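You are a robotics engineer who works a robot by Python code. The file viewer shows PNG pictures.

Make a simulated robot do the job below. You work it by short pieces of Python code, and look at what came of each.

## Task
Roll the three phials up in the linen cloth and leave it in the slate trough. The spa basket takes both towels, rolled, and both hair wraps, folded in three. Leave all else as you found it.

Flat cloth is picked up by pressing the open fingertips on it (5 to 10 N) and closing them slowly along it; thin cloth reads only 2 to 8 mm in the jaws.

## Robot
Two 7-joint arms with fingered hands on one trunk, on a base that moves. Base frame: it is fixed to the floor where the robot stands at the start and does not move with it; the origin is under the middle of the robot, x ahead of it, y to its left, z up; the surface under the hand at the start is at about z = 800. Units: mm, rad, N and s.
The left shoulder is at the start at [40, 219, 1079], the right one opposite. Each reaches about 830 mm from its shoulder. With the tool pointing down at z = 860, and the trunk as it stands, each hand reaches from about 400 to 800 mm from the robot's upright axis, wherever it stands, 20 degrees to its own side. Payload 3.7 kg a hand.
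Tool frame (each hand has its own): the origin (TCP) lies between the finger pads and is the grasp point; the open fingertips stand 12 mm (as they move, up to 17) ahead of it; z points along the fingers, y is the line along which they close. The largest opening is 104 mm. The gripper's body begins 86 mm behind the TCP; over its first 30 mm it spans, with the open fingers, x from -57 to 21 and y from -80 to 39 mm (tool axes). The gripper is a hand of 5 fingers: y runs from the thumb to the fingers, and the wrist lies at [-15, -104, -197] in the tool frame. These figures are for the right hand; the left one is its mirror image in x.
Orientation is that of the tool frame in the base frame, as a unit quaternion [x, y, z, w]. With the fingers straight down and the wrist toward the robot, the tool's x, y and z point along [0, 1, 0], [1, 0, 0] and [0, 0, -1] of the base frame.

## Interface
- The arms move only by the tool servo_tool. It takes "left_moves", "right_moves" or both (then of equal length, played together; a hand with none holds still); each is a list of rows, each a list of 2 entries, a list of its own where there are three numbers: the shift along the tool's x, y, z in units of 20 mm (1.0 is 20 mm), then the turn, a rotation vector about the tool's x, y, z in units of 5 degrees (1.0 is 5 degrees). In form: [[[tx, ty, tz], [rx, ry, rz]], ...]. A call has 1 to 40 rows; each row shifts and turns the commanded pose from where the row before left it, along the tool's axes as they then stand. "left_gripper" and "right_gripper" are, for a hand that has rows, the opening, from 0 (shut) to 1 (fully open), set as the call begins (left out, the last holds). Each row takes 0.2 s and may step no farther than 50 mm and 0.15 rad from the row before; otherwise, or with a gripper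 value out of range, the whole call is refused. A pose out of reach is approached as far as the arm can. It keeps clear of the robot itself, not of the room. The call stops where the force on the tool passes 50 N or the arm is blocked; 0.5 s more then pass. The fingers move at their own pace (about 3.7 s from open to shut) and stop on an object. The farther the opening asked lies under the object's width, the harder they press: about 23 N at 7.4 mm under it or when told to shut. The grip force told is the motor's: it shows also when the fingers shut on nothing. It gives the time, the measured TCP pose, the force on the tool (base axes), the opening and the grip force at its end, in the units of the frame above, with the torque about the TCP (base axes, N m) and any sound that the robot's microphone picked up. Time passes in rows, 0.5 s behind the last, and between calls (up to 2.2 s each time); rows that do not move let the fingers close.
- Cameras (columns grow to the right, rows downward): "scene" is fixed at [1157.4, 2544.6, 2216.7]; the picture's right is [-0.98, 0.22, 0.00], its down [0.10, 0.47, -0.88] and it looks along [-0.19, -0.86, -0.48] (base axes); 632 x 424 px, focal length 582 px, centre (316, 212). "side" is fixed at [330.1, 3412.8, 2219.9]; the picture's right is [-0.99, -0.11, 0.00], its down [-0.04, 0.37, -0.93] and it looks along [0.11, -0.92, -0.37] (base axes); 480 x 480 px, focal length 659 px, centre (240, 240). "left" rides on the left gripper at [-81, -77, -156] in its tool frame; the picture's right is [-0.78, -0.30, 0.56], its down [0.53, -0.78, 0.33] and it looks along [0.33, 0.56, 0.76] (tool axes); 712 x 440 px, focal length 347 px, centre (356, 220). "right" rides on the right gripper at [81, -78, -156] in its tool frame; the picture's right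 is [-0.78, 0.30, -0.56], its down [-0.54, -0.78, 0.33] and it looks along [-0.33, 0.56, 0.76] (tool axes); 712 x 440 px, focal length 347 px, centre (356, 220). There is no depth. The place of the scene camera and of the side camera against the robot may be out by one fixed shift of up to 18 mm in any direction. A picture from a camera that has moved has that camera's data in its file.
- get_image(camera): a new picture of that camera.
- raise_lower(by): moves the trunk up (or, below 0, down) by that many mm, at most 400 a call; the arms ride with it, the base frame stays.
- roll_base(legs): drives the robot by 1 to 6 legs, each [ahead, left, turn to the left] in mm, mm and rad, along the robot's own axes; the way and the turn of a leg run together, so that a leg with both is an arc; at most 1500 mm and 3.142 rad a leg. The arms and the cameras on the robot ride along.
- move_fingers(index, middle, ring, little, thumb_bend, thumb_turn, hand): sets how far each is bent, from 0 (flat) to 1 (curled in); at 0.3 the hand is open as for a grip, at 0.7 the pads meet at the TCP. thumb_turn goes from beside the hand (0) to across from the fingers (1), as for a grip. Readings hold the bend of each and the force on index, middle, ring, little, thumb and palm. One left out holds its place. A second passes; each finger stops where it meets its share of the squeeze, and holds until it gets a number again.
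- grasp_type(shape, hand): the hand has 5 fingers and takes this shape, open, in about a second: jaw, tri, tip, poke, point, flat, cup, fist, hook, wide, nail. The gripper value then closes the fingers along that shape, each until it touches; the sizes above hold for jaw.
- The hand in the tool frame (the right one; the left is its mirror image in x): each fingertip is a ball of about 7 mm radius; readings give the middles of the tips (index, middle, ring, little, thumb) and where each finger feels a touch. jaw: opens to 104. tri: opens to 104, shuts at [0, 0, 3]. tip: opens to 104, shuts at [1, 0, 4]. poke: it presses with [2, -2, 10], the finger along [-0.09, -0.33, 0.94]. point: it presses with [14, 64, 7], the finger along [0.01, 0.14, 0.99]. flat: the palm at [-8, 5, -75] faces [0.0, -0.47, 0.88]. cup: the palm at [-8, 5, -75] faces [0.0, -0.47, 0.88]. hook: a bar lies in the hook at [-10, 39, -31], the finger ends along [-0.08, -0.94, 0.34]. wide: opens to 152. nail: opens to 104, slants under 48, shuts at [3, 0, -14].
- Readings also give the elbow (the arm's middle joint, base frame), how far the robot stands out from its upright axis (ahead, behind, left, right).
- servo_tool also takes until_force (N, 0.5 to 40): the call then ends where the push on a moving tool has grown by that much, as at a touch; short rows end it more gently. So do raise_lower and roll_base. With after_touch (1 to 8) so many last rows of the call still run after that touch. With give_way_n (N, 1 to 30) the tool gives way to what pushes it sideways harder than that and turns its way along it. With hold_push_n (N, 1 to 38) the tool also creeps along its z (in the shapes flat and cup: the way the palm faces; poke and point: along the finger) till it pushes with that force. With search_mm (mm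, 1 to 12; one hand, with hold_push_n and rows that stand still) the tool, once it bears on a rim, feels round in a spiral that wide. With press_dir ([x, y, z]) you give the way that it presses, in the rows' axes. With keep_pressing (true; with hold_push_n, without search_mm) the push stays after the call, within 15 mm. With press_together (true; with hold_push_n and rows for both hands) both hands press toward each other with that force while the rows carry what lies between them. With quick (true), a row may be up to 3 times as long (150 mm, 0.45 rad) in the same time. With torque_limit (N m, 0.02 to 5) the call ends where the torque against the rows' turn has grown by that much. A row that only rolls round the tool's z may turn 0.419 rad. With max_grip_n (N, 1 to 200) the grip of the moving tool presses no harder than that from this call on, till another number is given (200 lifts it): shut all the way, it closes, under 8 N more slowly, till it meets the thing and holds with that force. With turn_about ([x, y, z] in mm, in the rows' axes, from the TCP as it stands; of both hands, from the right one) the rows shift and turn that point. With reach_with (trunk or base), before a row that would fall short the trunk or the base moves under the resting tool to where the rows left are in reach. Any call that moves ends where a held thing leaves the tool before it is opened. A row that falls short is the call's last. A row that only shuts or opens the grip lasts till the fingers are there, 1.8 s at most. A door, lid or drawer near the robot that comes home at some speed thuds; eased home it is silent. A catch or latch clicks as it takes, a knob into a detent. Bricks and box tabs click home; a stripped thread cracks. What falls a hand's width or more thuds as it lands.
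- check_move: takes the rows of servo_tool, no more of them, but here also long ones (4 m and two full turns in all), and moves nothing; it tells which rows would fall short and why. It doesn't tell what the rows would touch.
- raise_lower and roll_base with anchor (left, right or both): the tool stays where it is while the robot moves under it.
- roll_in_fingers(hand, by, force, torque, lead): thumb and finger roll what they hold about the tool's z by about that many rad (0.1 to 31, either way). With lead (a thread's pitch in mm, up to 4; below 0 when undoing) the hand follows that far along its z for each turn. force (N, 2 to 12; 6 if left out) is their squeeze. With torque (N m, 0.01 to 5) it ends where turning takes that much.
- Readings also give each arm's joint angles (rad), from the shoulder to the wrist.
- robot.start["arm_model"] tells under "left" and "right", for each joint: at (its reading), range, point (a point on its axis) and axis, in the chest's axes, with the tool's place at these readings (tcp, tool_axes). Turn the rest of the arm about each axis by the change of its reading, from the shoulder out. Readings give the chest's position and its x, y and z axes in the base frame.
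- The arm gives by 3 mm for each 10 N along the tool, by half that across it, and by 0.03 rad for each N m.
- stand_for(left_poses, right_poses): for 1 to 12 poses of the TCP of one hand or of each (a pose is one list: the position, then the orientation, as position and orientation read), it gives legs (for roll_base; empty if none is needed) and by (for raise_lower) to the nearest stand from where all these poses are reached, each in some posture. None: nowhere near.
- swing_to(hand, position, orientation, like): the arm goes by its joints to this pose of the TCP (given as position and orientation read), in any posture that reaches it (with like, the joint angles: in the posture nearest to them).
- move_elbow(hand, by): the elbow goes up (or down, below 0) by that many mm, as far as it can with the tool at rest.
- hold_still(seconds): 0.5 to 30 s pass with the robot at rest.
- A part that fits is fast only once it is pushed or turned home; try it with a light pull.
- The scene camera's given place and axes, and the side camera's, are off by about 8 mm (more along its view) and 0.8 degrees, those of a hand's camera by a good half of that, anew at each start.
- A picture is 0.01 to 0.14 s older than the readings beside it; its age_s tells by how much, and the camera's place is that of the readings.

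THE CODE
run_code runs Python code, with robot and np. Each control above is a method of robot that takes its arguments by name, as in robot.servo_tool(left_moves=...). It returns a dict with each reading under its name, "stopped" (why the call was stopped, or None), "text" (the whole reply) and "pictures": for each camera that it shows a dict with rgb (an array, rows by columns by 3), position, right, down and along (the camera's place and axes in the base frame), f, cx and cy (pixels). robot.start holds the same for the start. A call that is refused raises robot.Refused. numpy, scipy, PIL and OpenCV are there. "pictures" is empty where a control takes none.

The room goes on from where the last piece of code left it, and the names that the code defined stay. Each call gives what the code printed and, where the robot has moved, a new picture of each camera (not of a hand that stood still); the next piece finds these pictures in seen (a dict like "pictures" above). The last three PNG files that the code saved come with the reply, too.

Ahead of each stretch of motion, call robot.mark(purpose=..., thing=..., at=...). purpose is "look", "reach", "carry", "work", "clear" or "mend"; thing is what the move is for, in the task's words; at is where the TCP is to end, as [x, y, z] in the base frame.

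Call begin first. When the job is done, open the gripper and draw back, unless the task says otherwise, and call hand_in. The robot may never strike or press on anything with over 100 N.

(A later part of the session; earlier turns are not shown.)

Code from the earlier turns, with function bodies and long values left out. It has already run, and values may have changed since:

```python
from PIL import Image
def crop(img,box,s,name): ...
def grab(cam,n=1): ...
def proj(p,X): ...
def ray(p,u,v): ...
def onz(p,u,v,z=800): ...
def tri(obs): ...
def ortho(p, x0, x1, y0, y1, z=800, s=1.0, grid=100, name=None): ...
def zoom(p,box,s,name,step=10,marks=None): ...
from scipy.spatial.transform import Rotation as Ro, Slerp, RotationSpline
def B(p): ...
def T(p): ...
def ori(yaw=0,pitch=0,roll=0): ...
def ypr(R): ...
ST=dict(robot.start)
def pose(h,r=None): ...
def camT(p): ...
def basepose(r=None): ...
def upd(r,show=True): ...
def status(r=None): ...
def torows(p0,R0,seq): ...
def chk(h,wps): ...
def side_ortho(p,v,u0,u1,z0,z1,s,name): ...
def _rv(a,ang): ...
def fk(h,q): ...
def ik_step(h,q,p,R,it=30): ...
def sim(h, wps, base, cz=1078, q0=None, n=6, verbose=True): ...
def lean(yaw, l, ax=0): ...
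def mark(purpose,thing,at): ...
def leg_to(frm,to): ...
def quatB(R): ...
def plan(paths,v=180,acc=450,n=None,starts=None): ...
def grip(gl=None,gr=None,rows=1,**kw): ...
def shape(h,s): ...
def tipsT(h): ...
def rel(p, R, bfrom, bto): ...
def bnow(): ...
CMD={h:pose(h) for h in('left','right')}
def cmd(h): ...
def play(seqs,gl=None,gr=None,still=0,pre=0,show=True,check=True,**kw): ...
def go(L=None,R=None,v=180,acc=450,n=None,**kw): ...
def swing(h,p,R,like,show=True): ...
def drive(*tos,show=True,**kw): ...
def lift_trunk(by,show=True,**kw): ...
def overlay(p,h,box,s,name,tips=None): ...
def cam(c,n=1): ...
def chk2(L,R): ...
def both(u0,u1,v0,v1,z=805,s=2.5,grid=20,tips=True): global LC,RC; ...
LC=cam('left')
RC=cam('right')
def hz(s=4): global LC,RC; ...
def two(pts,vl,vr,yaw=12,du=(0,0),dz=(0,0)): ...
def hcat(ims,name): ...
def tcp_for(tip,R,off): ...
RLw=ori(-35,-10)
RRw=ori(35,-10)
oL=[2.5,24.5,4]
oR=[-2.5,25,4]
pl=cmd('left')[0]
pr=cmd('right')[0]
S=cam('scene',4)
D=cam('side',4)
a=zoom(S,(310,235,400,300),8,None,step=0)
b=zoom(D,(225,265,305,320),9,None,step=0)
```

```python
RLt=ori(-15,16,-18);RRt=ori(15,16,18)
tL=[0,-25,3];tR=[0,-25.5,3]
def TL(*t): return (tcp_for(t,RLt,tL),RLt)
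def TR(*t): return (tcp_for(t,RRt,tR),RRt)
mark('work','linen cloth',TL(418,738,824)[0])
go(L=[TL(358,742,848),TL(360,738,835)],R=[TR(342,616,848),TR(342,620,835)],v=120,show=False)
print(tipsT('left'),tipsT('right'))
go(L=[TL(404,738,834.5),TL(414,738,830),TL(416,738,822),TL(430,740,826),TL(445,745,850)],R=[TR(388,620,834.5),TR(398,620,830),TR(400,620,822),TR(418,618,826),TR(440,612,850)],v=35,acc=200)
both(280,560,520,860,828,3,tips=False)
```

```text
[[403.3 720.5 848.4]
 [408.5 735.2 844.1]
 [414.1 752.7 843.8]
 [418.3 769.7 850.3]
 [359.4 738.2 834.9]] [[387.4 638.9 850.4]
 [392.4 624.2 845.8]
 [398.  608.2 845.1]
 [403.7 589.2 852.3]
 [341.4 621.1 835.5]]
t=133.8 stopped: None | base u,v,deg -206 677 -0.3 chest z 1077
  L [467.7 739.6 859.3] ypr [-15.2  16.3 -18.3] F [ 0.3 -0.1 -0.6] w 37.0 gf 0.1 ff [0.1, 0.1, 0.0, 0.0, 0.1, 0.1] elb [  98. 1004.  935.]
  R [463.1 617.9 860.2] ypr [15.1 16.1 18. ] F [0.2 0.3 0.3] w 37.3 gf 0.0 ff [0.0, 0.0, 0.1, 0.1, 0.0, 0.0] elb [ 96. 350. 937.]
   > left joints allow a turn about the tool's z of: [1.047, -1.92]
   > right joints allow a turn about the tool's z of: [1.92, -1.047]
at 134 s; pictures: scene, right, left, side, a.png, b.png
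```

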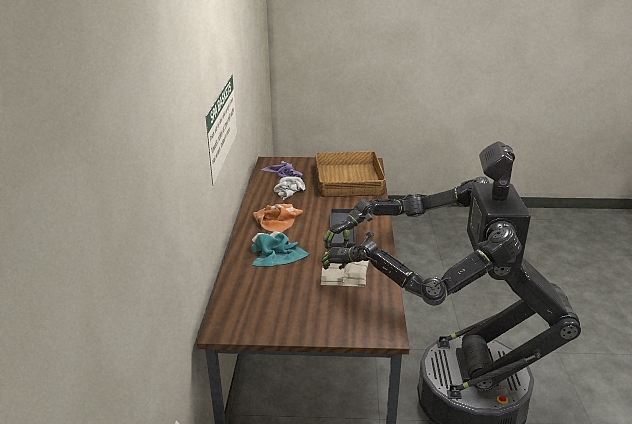

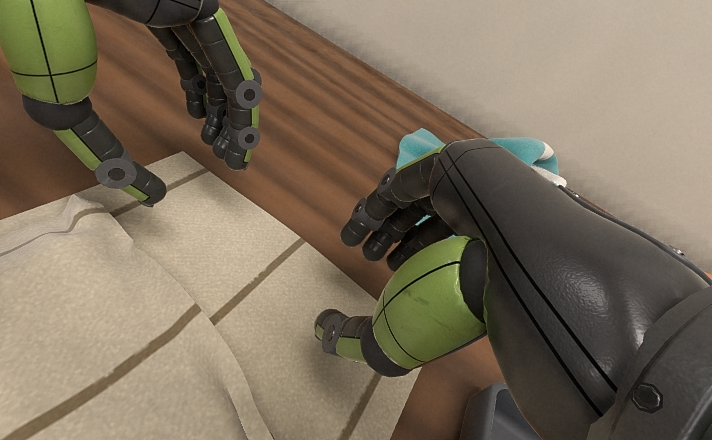

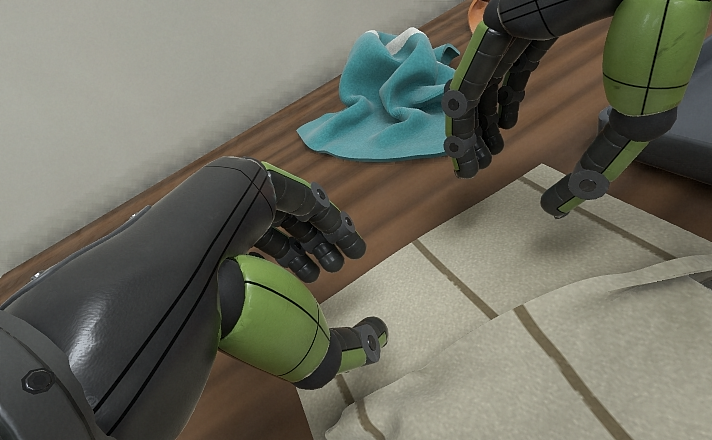

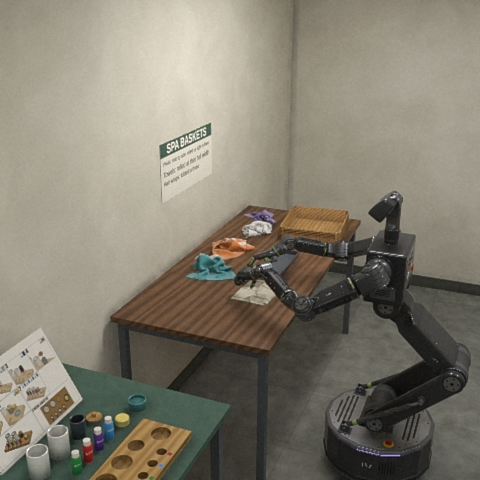

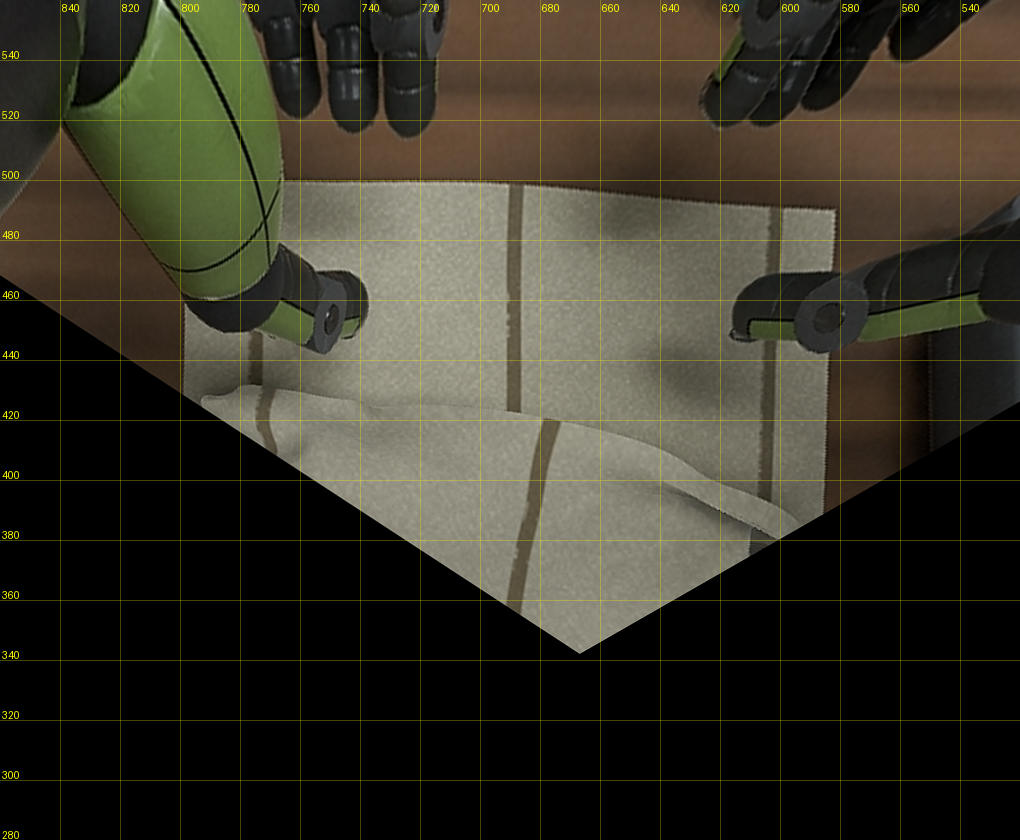

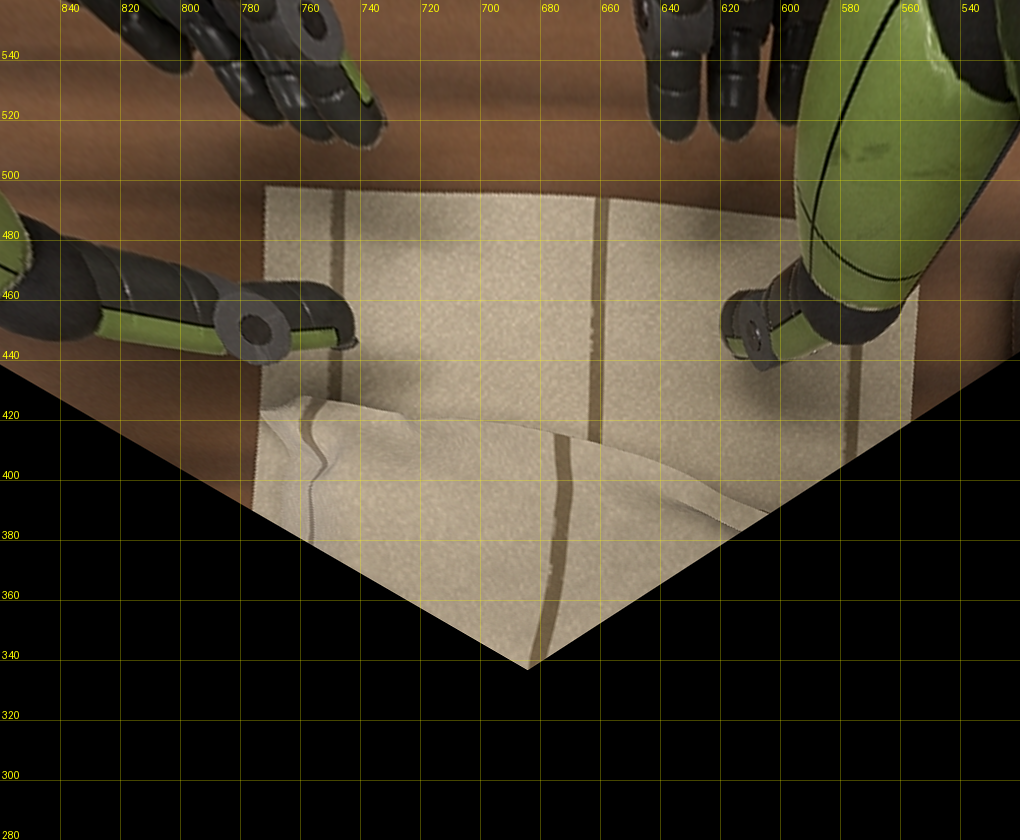

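```python
BL2=(-55,680,0)
sim('left',[([505,785,860],ori(-90)),([505,785,815],ori(-90)),([420,770,900],ori(-90,0,15)),([320,770,825],ori(-90,0,30))],BL2)
mark('reach','linen cloth',[505,787,835])
drive(BL2,anchor='both',show=False)
RLs=ori(-90,-1.5);RRs=ori(90,-1.5)
go(L=[([480,770,865],ori(-50,8,-9)),([503,787,840],RLs)],R=[([476,592,865],ori(50,8,9)),([497,575,840],RRs)],v=200,gl=0.29,gr=0.29)
both(280,560,520,860,803,3)
```

```text
err 0 0.00 q [ 1.24  0.45 -1.    1.13  1.66 -1.46 -1.  ] margin 0.55 j6 elbow [ 265. 1021.  996.] wrist [ 520.  890. 1057.]
  err 0 0.00 q [ 1.2   0.46 -1.07  1.11  1.69 -1.37 -1.06] margin 0.64 j6 elbow [ 260. 1022.  983.] wrist [ 520.  890. 1012.]
  err 0 0.00 q [ 1.22  0.75 -1.06  1.85  1.55 -1.22 -0.65] margin 0.67 j4 elbow [ 218. 1100. 1006.] wrist [ 383.  874. 1094.]
  err 0 0.00 q [ 0.91  0.98 -1.17  2.39  0.93 -0.95 -0.37] margin 0.13 j4 elbow [ 141. 1151.  969.] wrist [ 234.  874. 1003.]
t=140.5 stopped: None | base u,v,deg -57 682 0.1 chest z 1076
  L [501.6 787.5 839.7] ypr [-90.   -1.7   0. ] F [-0.1 -0.4 -0.1] w 28.7 gf 0.1 ff [0.1, 0.0, 0.0, 0.0, 0.0, 0.0] elb [ 261. 1021.  979.]
  R [496.3 576.4 840.4] ypr [90.6 -1.6  0.1] F [0.2 0.1 0.5] w 29.0 gf 0.0 ff [0.1, 0.0, 0.0, 0.0, 0.0, 0.0] elb [260. 338. 978.]
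   > left joints allow a turn about the tool's z of: [0.873, -3.84]
   > right joints allow a turn about the tool's z of: [3.84, -0.873]
at 140 s; pictures: scene, right, left, side, a.png, b.png
```

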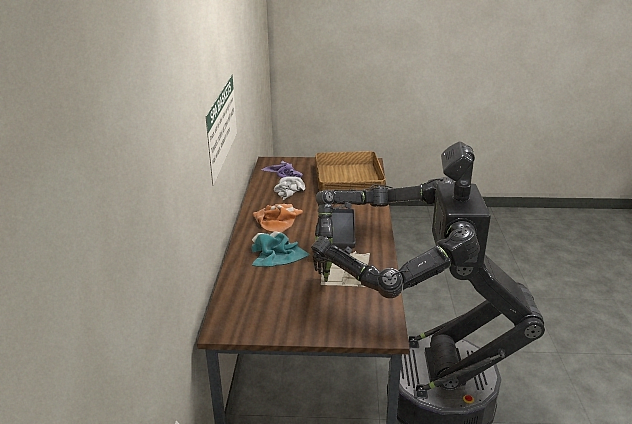

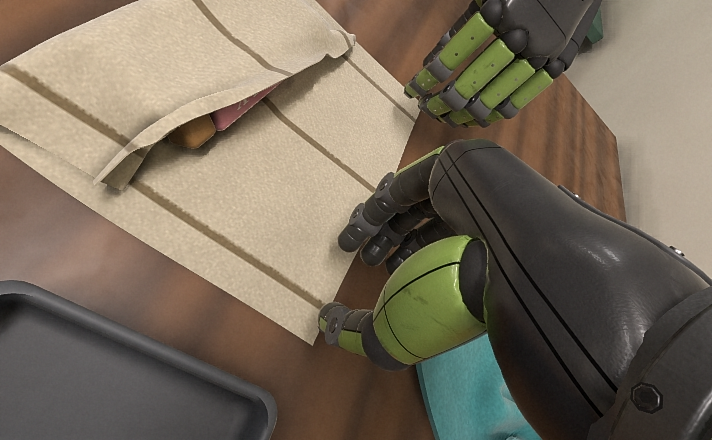

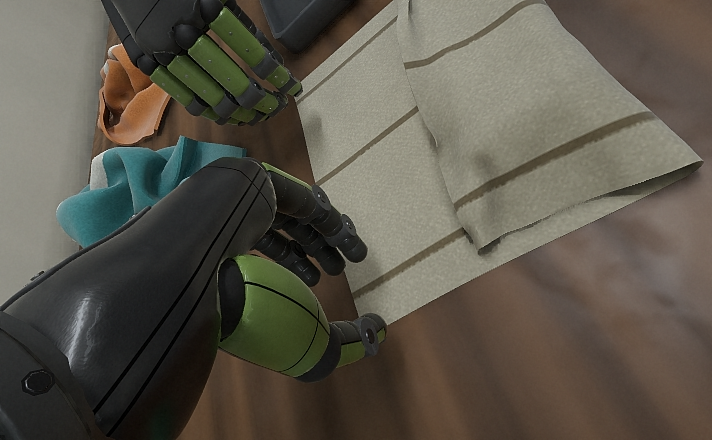

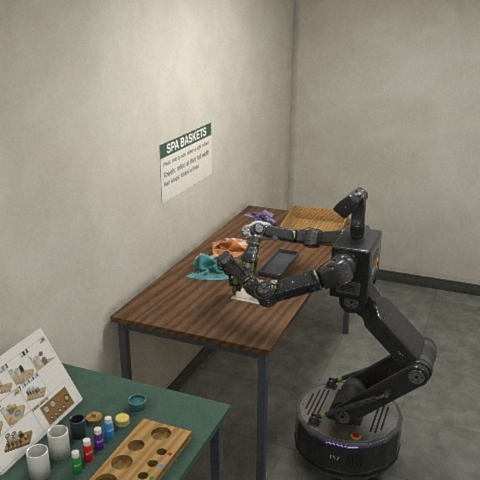

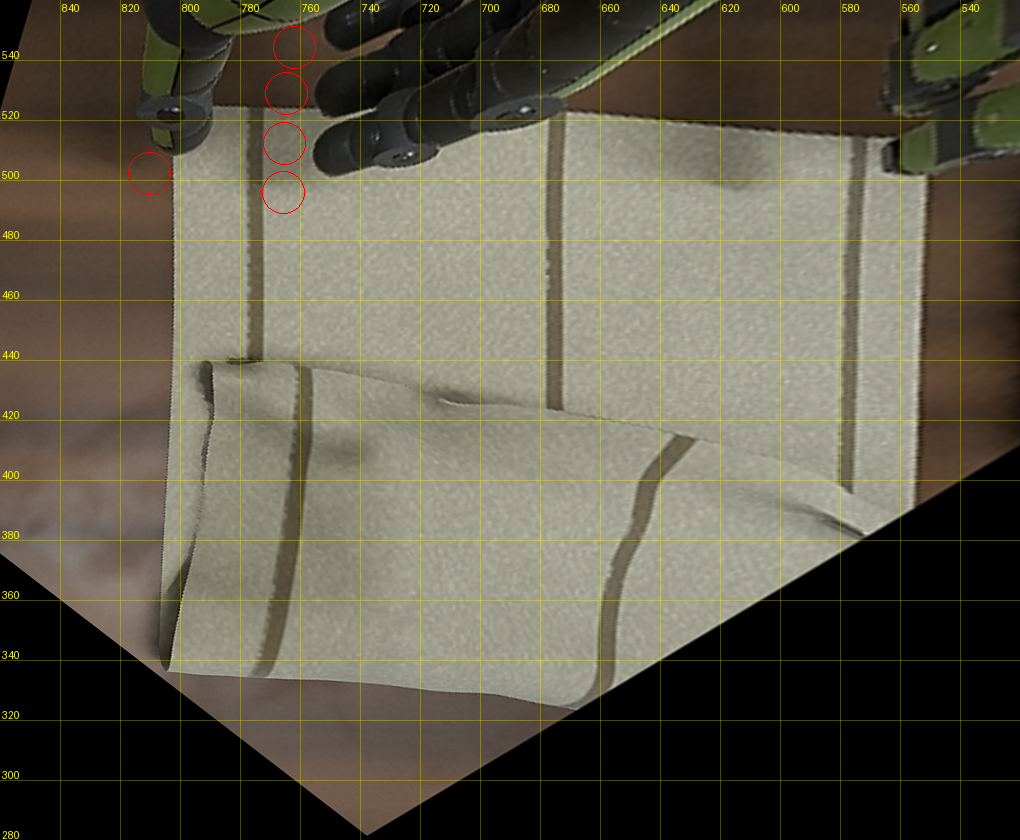

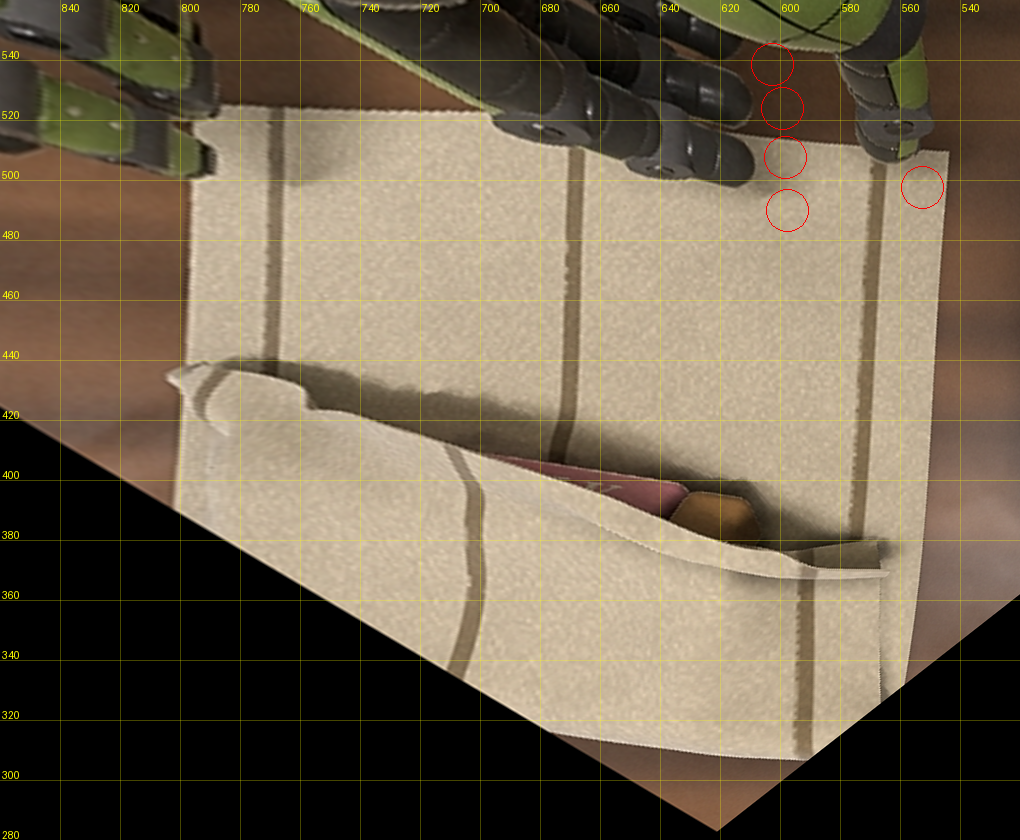

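```python
RLs=ori(-90,-1.5,2);RRs=ori(90,-1.5,-2)
go(L=[([511,777,828],RLs),([511.5,776.5,820],RLs)],R=[([498,571,828],RRs),([498,571,820],RRs)],v=50,show=False)
play({'left':[],'right':[]},still=5,hold_push_n=9)
both(400,560,520,860,803,3); a=Image.open('a.png').copy(); b=Image.open('b.png').copy()
pl=cmd('left')[0];pr=cmd('right')[0]
sl=[(pl+[0,-d,0],RLs) for d in(4,7,10,13,15)]; sr=[(pr+[0,d,0],RRs) for d in(4,7,10,13,15)]
play({'left':sl,'right':sr},gl=0,gr=0,still=3,hold_push_n=9,max_grip_n=20)
print(ST['left_fingertips'],ST['right_fingertips'])
hz()
o=Image.new('RGB',(a.width,a.height*2)); o.paste(a,(0,0));o.paste(b,(0,a.height)); o.save('c.png')
```

```text
t=143.1 stopped: None | base u,v,deg -57 682 0.1 chest z 1076
  L [509.8 776.4 816.7] ypr [-89.9  -0.9   2.1] F [-0.5 -0.1  9.1] w 28.7 gf 0.1 ff [5.9, 0.0, 0.0, 0.0, 0.1, 0.0] elb [ 260. 1012.  968.]
  R [497.7 573.4 812.5] ypr [90.6 -1.  -2.2] F [-1.2 -0.3  9.8] w 30.4 gf 0.0 ff [7.3, 0.0, 0.1, 0.1, 0.0, 0.0] elb [252. 334. 962.]
   > left joints allow a turn about the tool's z of: [0.698, -2.443]
   > right joints allow a turn about the tool's z of: [4.014, -1.047]
t=145.1 stopped: None | base u,v,deg -57 682 0.1 chest z 1076
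  L [509.8 761.4 817.4] ypr [-89.9  -1.2   2. ] F [-0.4 -0.1  8.1] w 0.0 gf 19.9 ff [1.7, 0.0, 0.0, 0.0, 0.1, 0.0] elb [ 264. 1003.  968.]
  R [497.4 587.6 812.8] ypr [90.6 -1.3 -2.2] F [-3.7 -0.5 10.9] w 0.0 gf 19.1 ff [6.5, 0.0, 0.0, 0.0, 0.1, 0.1] elb [256. 343. 962.]
   > left joints allow a turn about the tool's z of: [0.698, -2.443]
   > right joints allow a turn about the tool's z of: [3.84, -0.873]
[[-4.6, 8.4, 4.9], [10.7, 4.6, 3.7], [27.8, 0.0, 0.9], [43.4, 2.2, -12.9], [1.7, -3.7, 3.1]] [[5.3, 5.0, 4.1], [-10.9, 2.1, 3.7], [-26.9, 0.3, 0.6], [-43.0, 1.8, -11.5], [-1.2, -6.4, 3.8]]
at 146 s; pictures: scene, right, left, side, a.png, b.png, c.png
```

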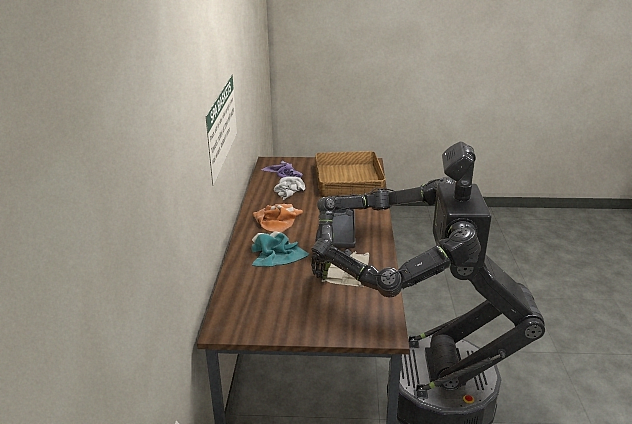

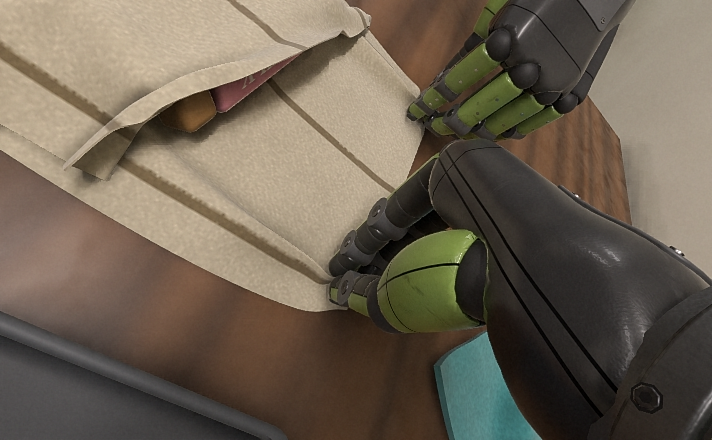

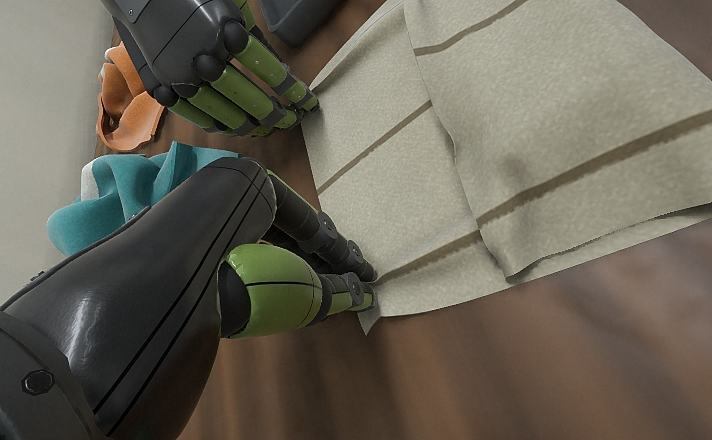

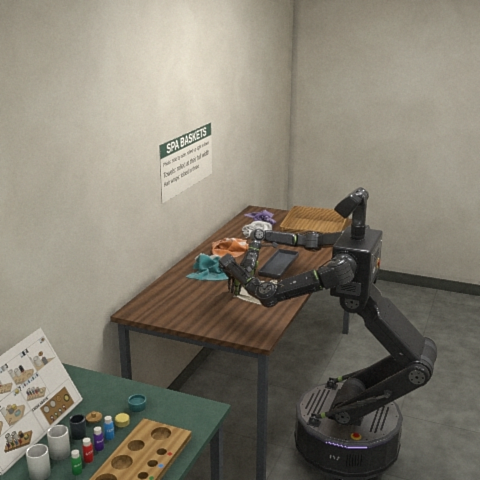

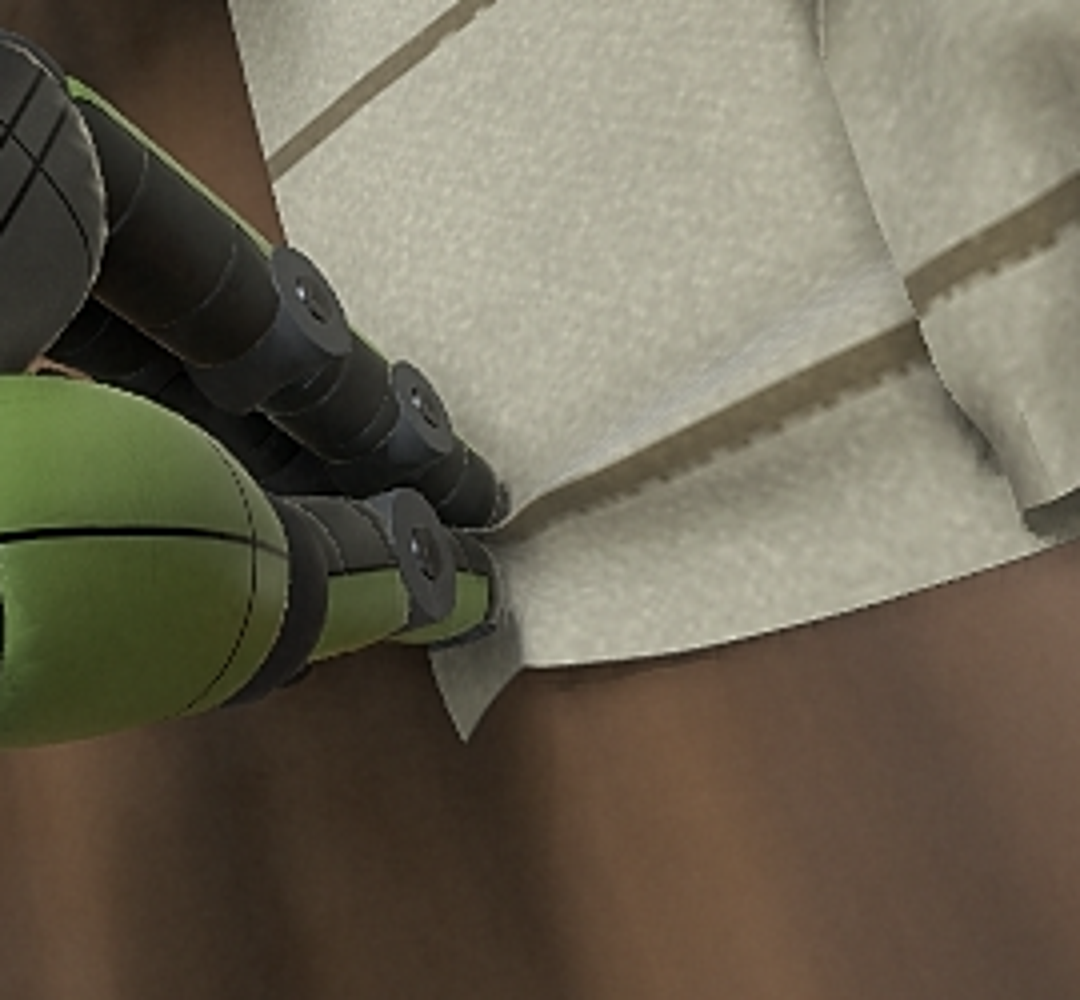

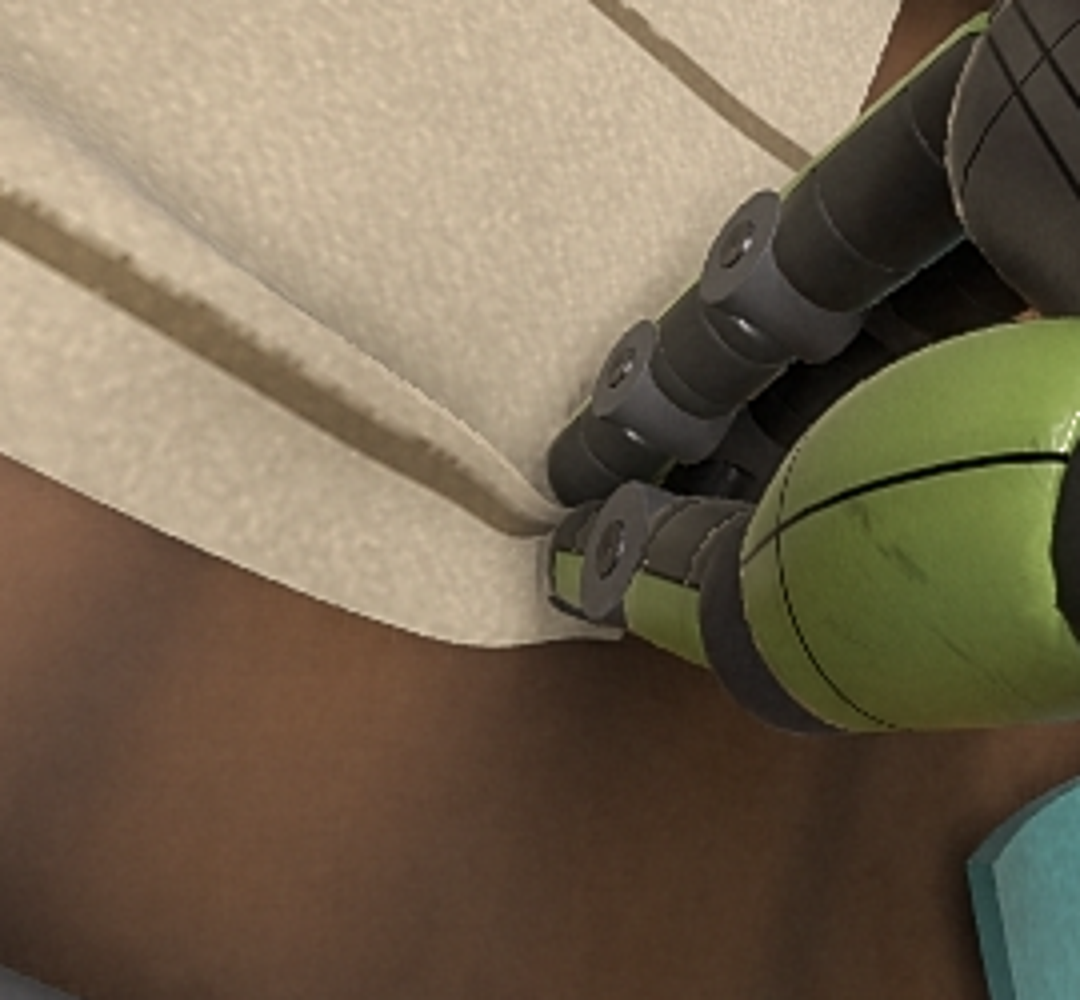

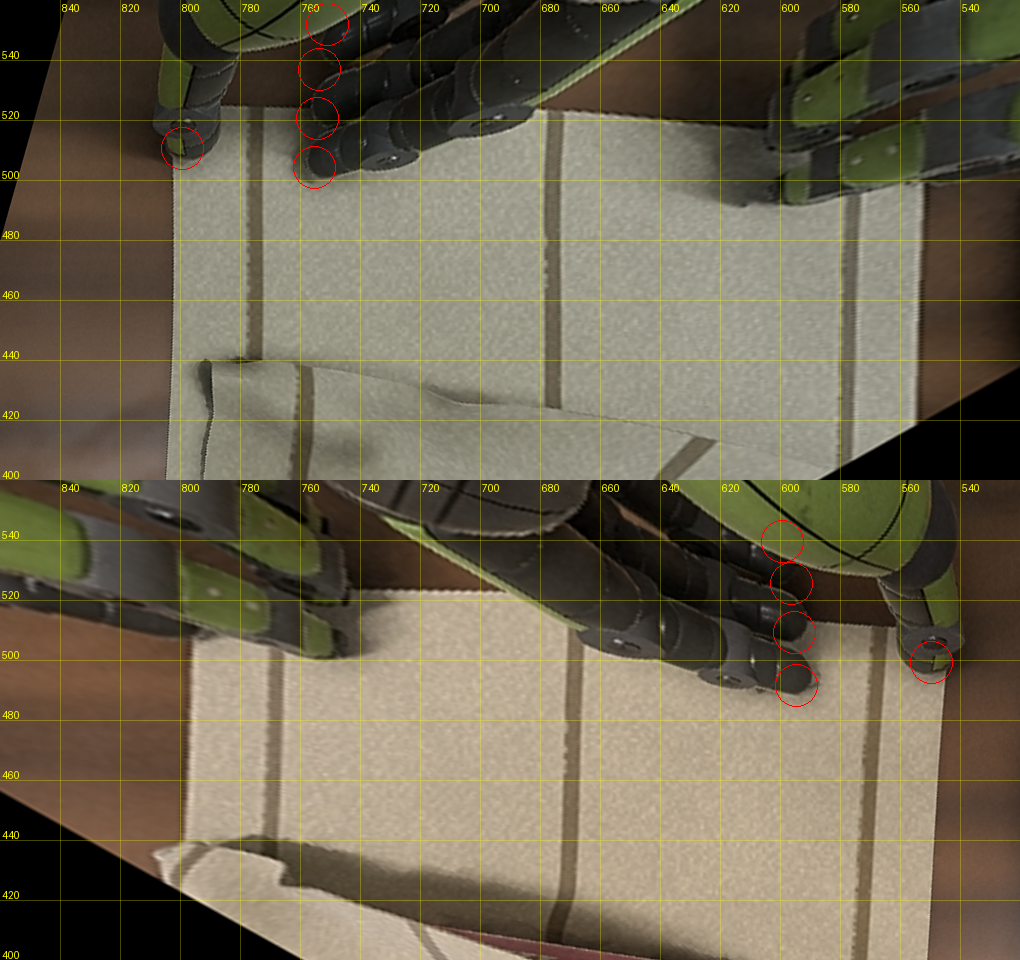

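```python
def LL(u,z,l,v=759): return ([u,v,z],lean(-90,l,0)@Ro.from_euler('x',-1,degrees=True).as_matrix())
def RR(u,z,l,v=591): return ([u,v,z],lean(90,l,0)@Ro.from_euler('x',-1,degrees=True).as_matrix())
Lp=[LL(503,846,5),LL(475,882,11),LL(425,902,18),LL(380,890,25),LL(345,866,30),LL(325,848,32)]
Rp_=[RR(490,844,5),RR(460,884,11),RR(405,907,18),RR(358,894,25),RR(325,866,30),RR(312,844,32)]
print(chk2(Lp+[LL(312,828,32)],Rp_+[RR(305,824,32)]))
mark('work','linen cloth',[325,759,848])
go(L=Lp,R=Rp_,v=90,acc=200)
both(240,460,520,860,828,3)
```

```text
every row is in reach
t=149.6 stopped: None | base u,v,deg -57 682 0.1 chest z 1076
  L [324.7 759.8 844.5] ypr [-90.5   0.7  31.8] F [ 0.1 -0.3 -0.3] w 0.0 gf 20.0 ff [0.1, 0.0, 0.0, 0.1, 0.0, 0.0] elb [ 144. 1132.  932.]
  R [311.  588.5 841.6] ypr [ 91.1   0.9 -31.9] F [ 0.4 -0.1  0.1] w 0.0 gf 19.8 ff [0.0, 0.0, 0.1, 0.0, 0.1, 0.1] elb [126. 213. 937.]
   > left joints allow a turn about the tool's z of: [4.363, -0.349]
   > right joints allow a turn about the tool's z of: [0.175, -4.363]
at 150 s; pictures: scene, right, left, side, a.png, b.png
```

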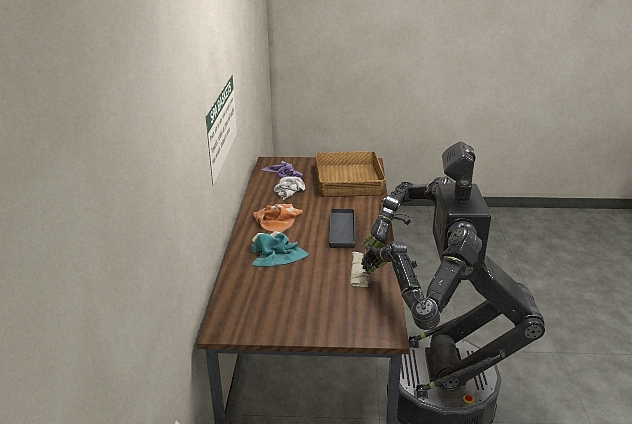

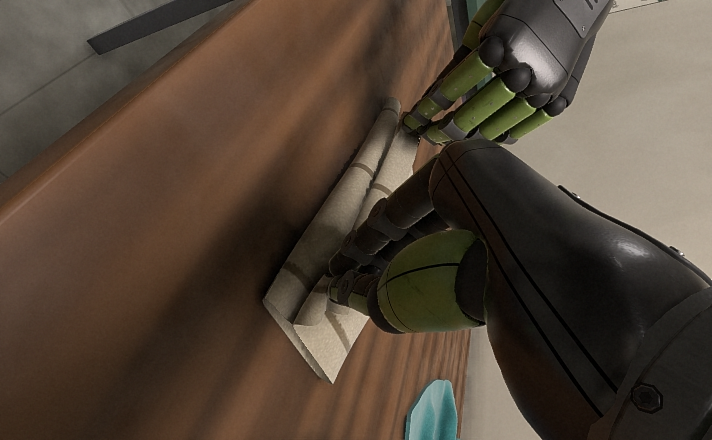

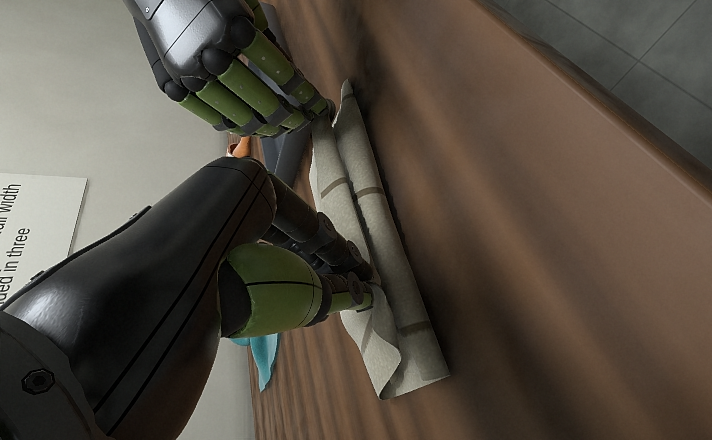

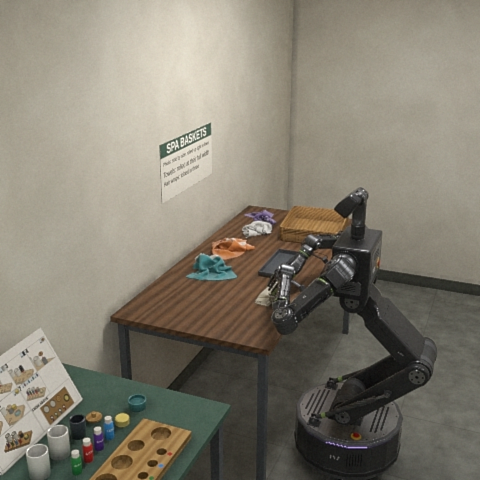

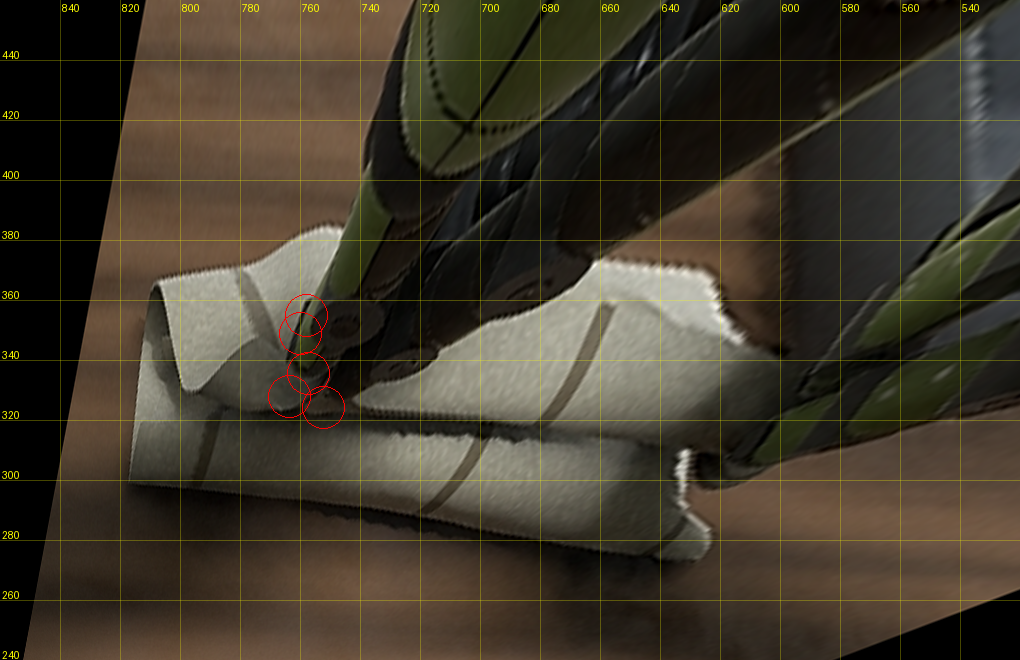

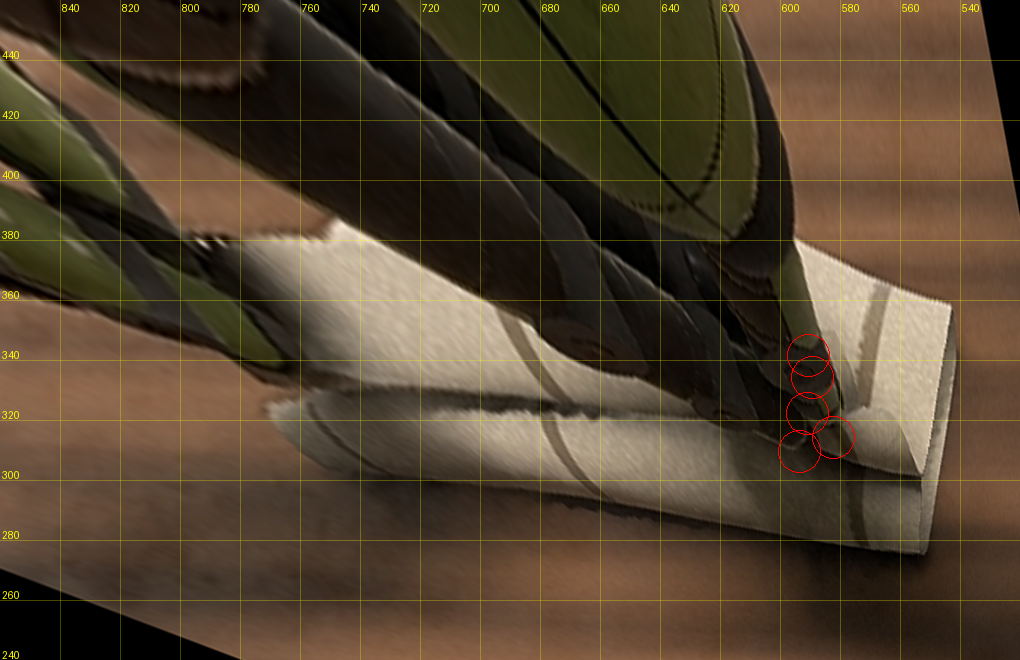

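```python
mark('work','linen cloth',[309,759,828])
go(L=[LL(314,840,32),LL(309,828,32)],R=[RR(301,835,32),RR(296,823,32)],v=35,acc=200)
LC=cam('left'); a=zoom(LC,(280,60,480,420),3,None,step=0); RC=cam('right'); b=zoom(RC,(232,60,432,420),3,None,step=0); hcat([a,b],'c.png')
mark('clear','linen cloth',[295,775,870])
grip(gl=0.2,gr=0.2,rows=2,show=False)
go(L=[LL(296,763,30,762)[0:1]+(LL(0,0,30)[1],)][:0]+[LL(294,836,30,762),LL(295,875,15,775)],R=[RR(281,831,30,588),RR(285,872,15,578)],v=110)
both(240,460,520,860,815,3,tips=False)
```

```text
(cmd of left reset: off by [ 0.3 -0.8  3.5] 0.004 rad)
  (cmd of right reset: off by [1.  2.5 2.4] 0.011 rad)
t=151.0 stopped: None | base u,v,deg -57 682 0.1 chest z 1076
  L [309.  758.7 828.2] ypr [-90.6   0.6  32.3] F [ 0.3 -0.3  0.3] w 0.0 gf 19.7 ff [0.0, 0.0, 0.0, 0.1, 0.0, 0.1] elb [ 132. 1135.  924.]
  R [295.9 591.1 822.7] ypr [ 90.5   0.9 -32.3] F [0.8 0.1 0.6] w 0.0 gf 19.7 ff [0.0, 0.1, 0.0, 0.0, 0.1, 0.0] elb [113. 213. 927.]
   > left joints allow a turn about the tool's z of: [4.363, -0.175]
   > right joints allow a turn about the tool's z of: [0.0, -4.363]
right hand would fall short: row 2 (row 2: joint 4 at its end (1 is at the shoulder); short by 8.0 mm and 0.017 rad; another posture of the arm reaches the last pose; with reach_with the robot looks for a place from which the rows are in reach)
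left fingertips at the last pose, as now bent (base frame): [[478.0, 655.0, 870.0], [494.0, 651.0, 874.0], [508.0, 647.0, 881.0], [518.0, 643.0, 898.0], [493.0, 689.0, 872.0]]
right fingertips at the last pose, as now bent (base frame): [[426.0, 503.0, 867.0], [442.0, 498.0, 871.0], [457.0, 494.0, 878.0], [467.0, 493.0, 896.0], [422.0, 466.0, 868.0]]
Traceback (most recent call last):
  File "code42", line 7, in <module>
    go(L=[LL(296,763,30,762)[0:1]+(LL(0,0,30)[1],)][:0]+[LL(294,836,30,762),LL(295,875,15,775)],R=[RR(281,831,30,588),RR(285,872,15,578)],v=110)
    ~~^^^^^^^^^^^^^^^^^^^^^^^^^^^^^^^^^^^^^^^^^^^^^^^^^^^^^^^^^^^^^^^^^^^^^^^^^^^^^^^^^^^^^^^^^^^^^^^^^^^^^^^^^^^^^^^^^^^^^^^^^^^^^^^^^^^^^^^^^^
  File "code15", line 35, in go
    return play(plan(paths,v,acc,n,starts={h:cmd(h) for h in paths}),**kw)
  File "code15", line 19, in play
    if 'fall short' in t: print(t); raise RuntimeError('would fall short')
                                    ^^^^^^^^^^^^^^^^^^^^^^^^^^^^^^^^^^^^^^
RuntimeError: would fall short
at 152 s; pictures: scene, right, left, side, c.png
```

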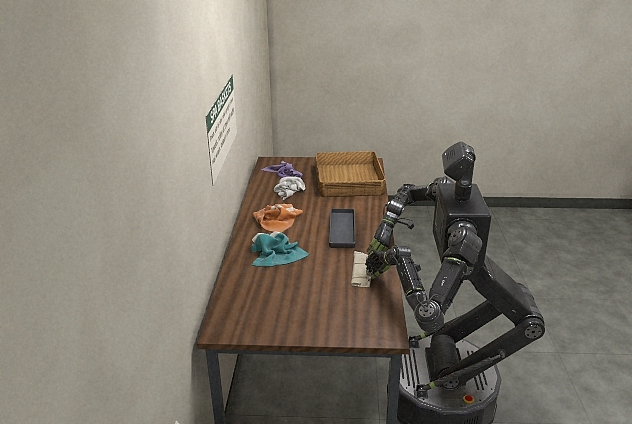

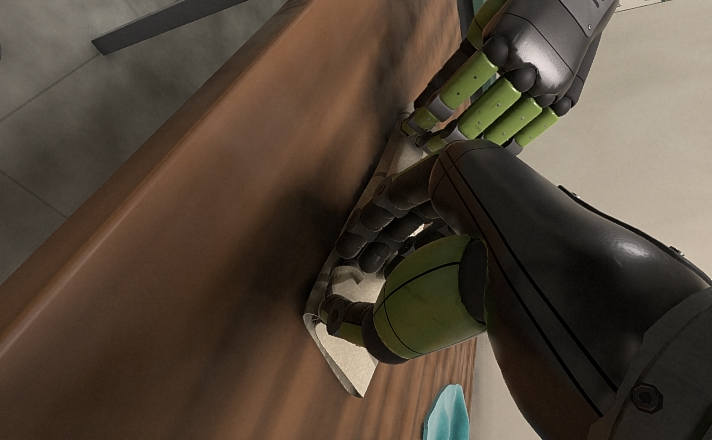

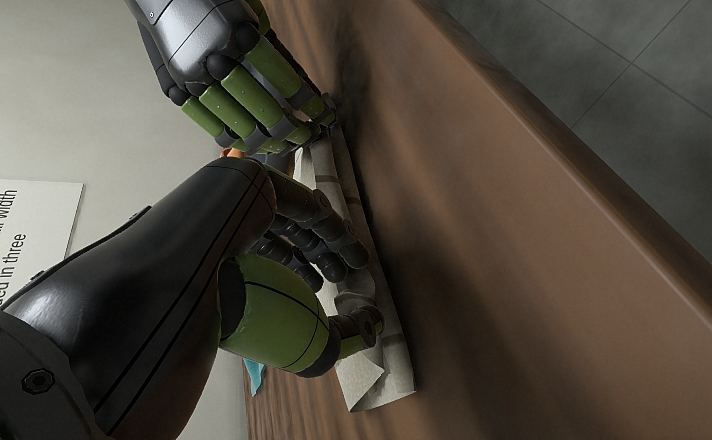

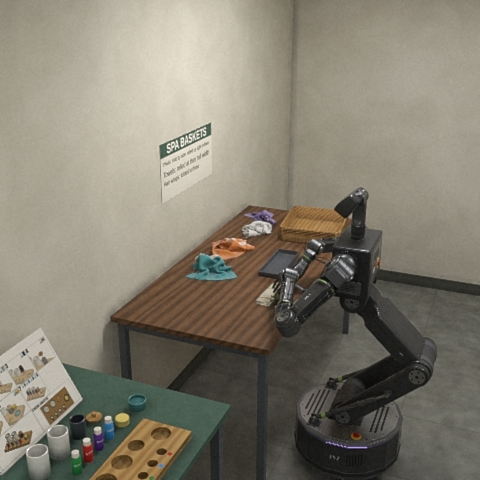

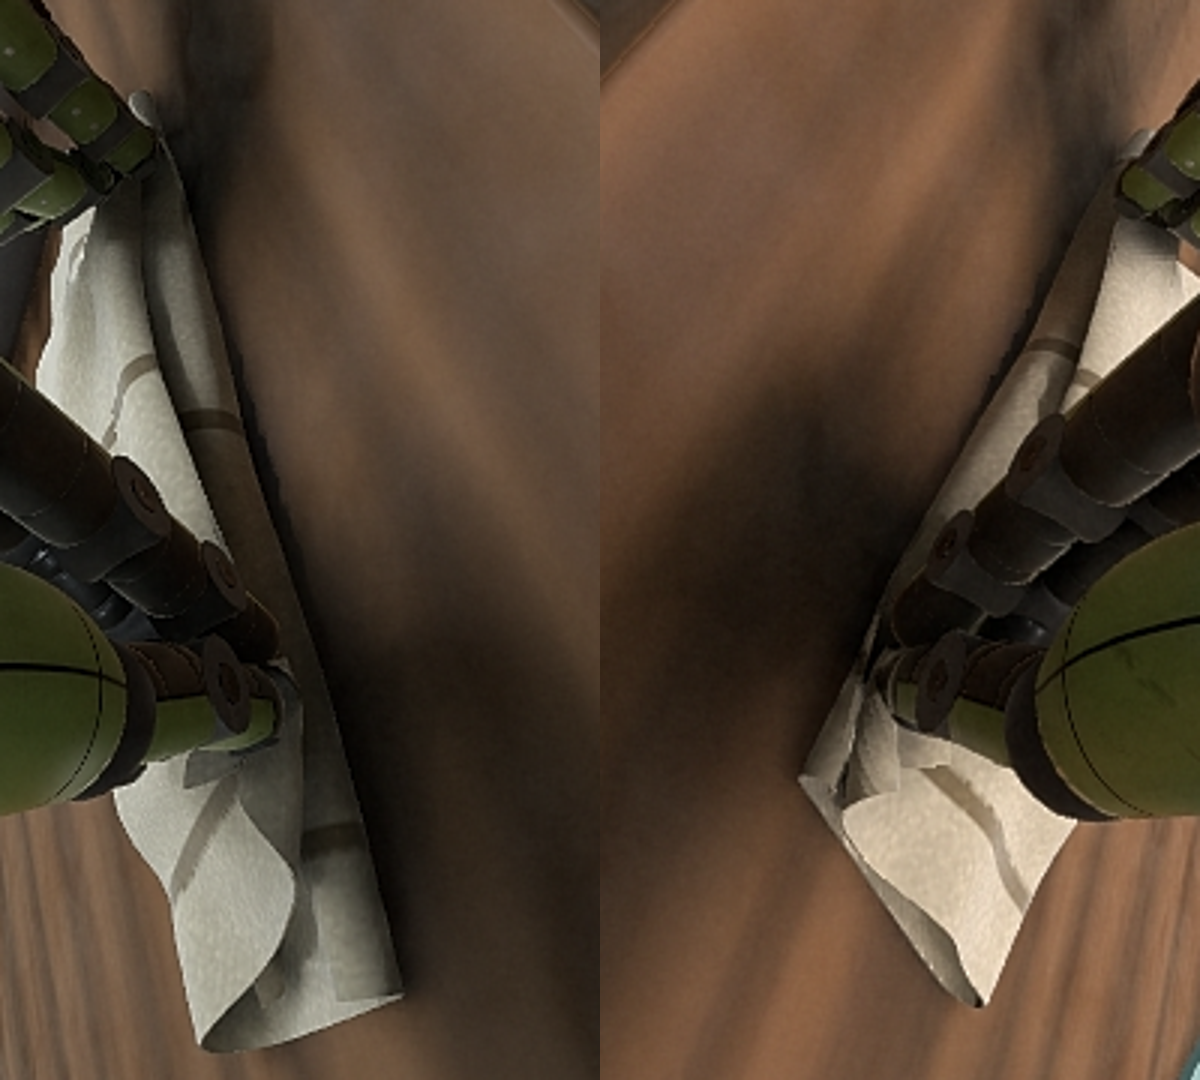

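```python
def cmd(h):
    p,R=pose(h); pc,Rc=CMD[h]; F=T(ST[h+'_force']); f=np.linalg.norm(F)
    if Ro.from_matrix(R@Rc.T).magnitude()>0.03+0.006*f: print('  (orientation of',h,'reset)'); Rc=R
    if f>2.5: p=p-0.3*F
    CMD[h]=(p,Rc); return CMD[h]
mark('clear','linen cloth',[345,770,880])
go(L=[LL(306,845,29,760),([335,775,885],ori(-55,0,3))],R=[RR(295,841,29,590),([330,580,885],ori(55,0,-3))],v=170)
both(240,460,520,860,820,3,tips=False)
S=cam('scene',4); D=cam('side',4)
a=zoom(S,(320,235,410,300),8,None,step=0); b=zoom(D,(235,265,315,320),9,None,step=0); hcat([a,b],'c.png')
```

```text
t=154.7 stopped: None | base u,v,deg -57 682 0.1 chest z 1076
  L [336.  775.5 885.3] ypr [-54.8  -0.    3.3] F [-0.1 -0.3  0. ] w 21.1 gf 0.0 ff [0.1, 0.0, 0.1, 0.0, 0.0, 0.0] elb [ 187. 1111.  955.]
  R [329.8 580.1 885.1] ypr [54.6  0.2 -3.3] F [ 0.2 -0.   0.6] w 19.8 gf 0.1 ff [0.0, 0.1, 0.0, 0.0, 0.0, 0.0] elb [182. 244. 955.]
   > left joints allow a turn about the tool's z of: [3.491, -2.269]
   > right joints allow a turn about the tool's z of: [2.269, -3.491]
at 155 s; pictures: scene, right, left, side, a.png, b.png, c.png
```

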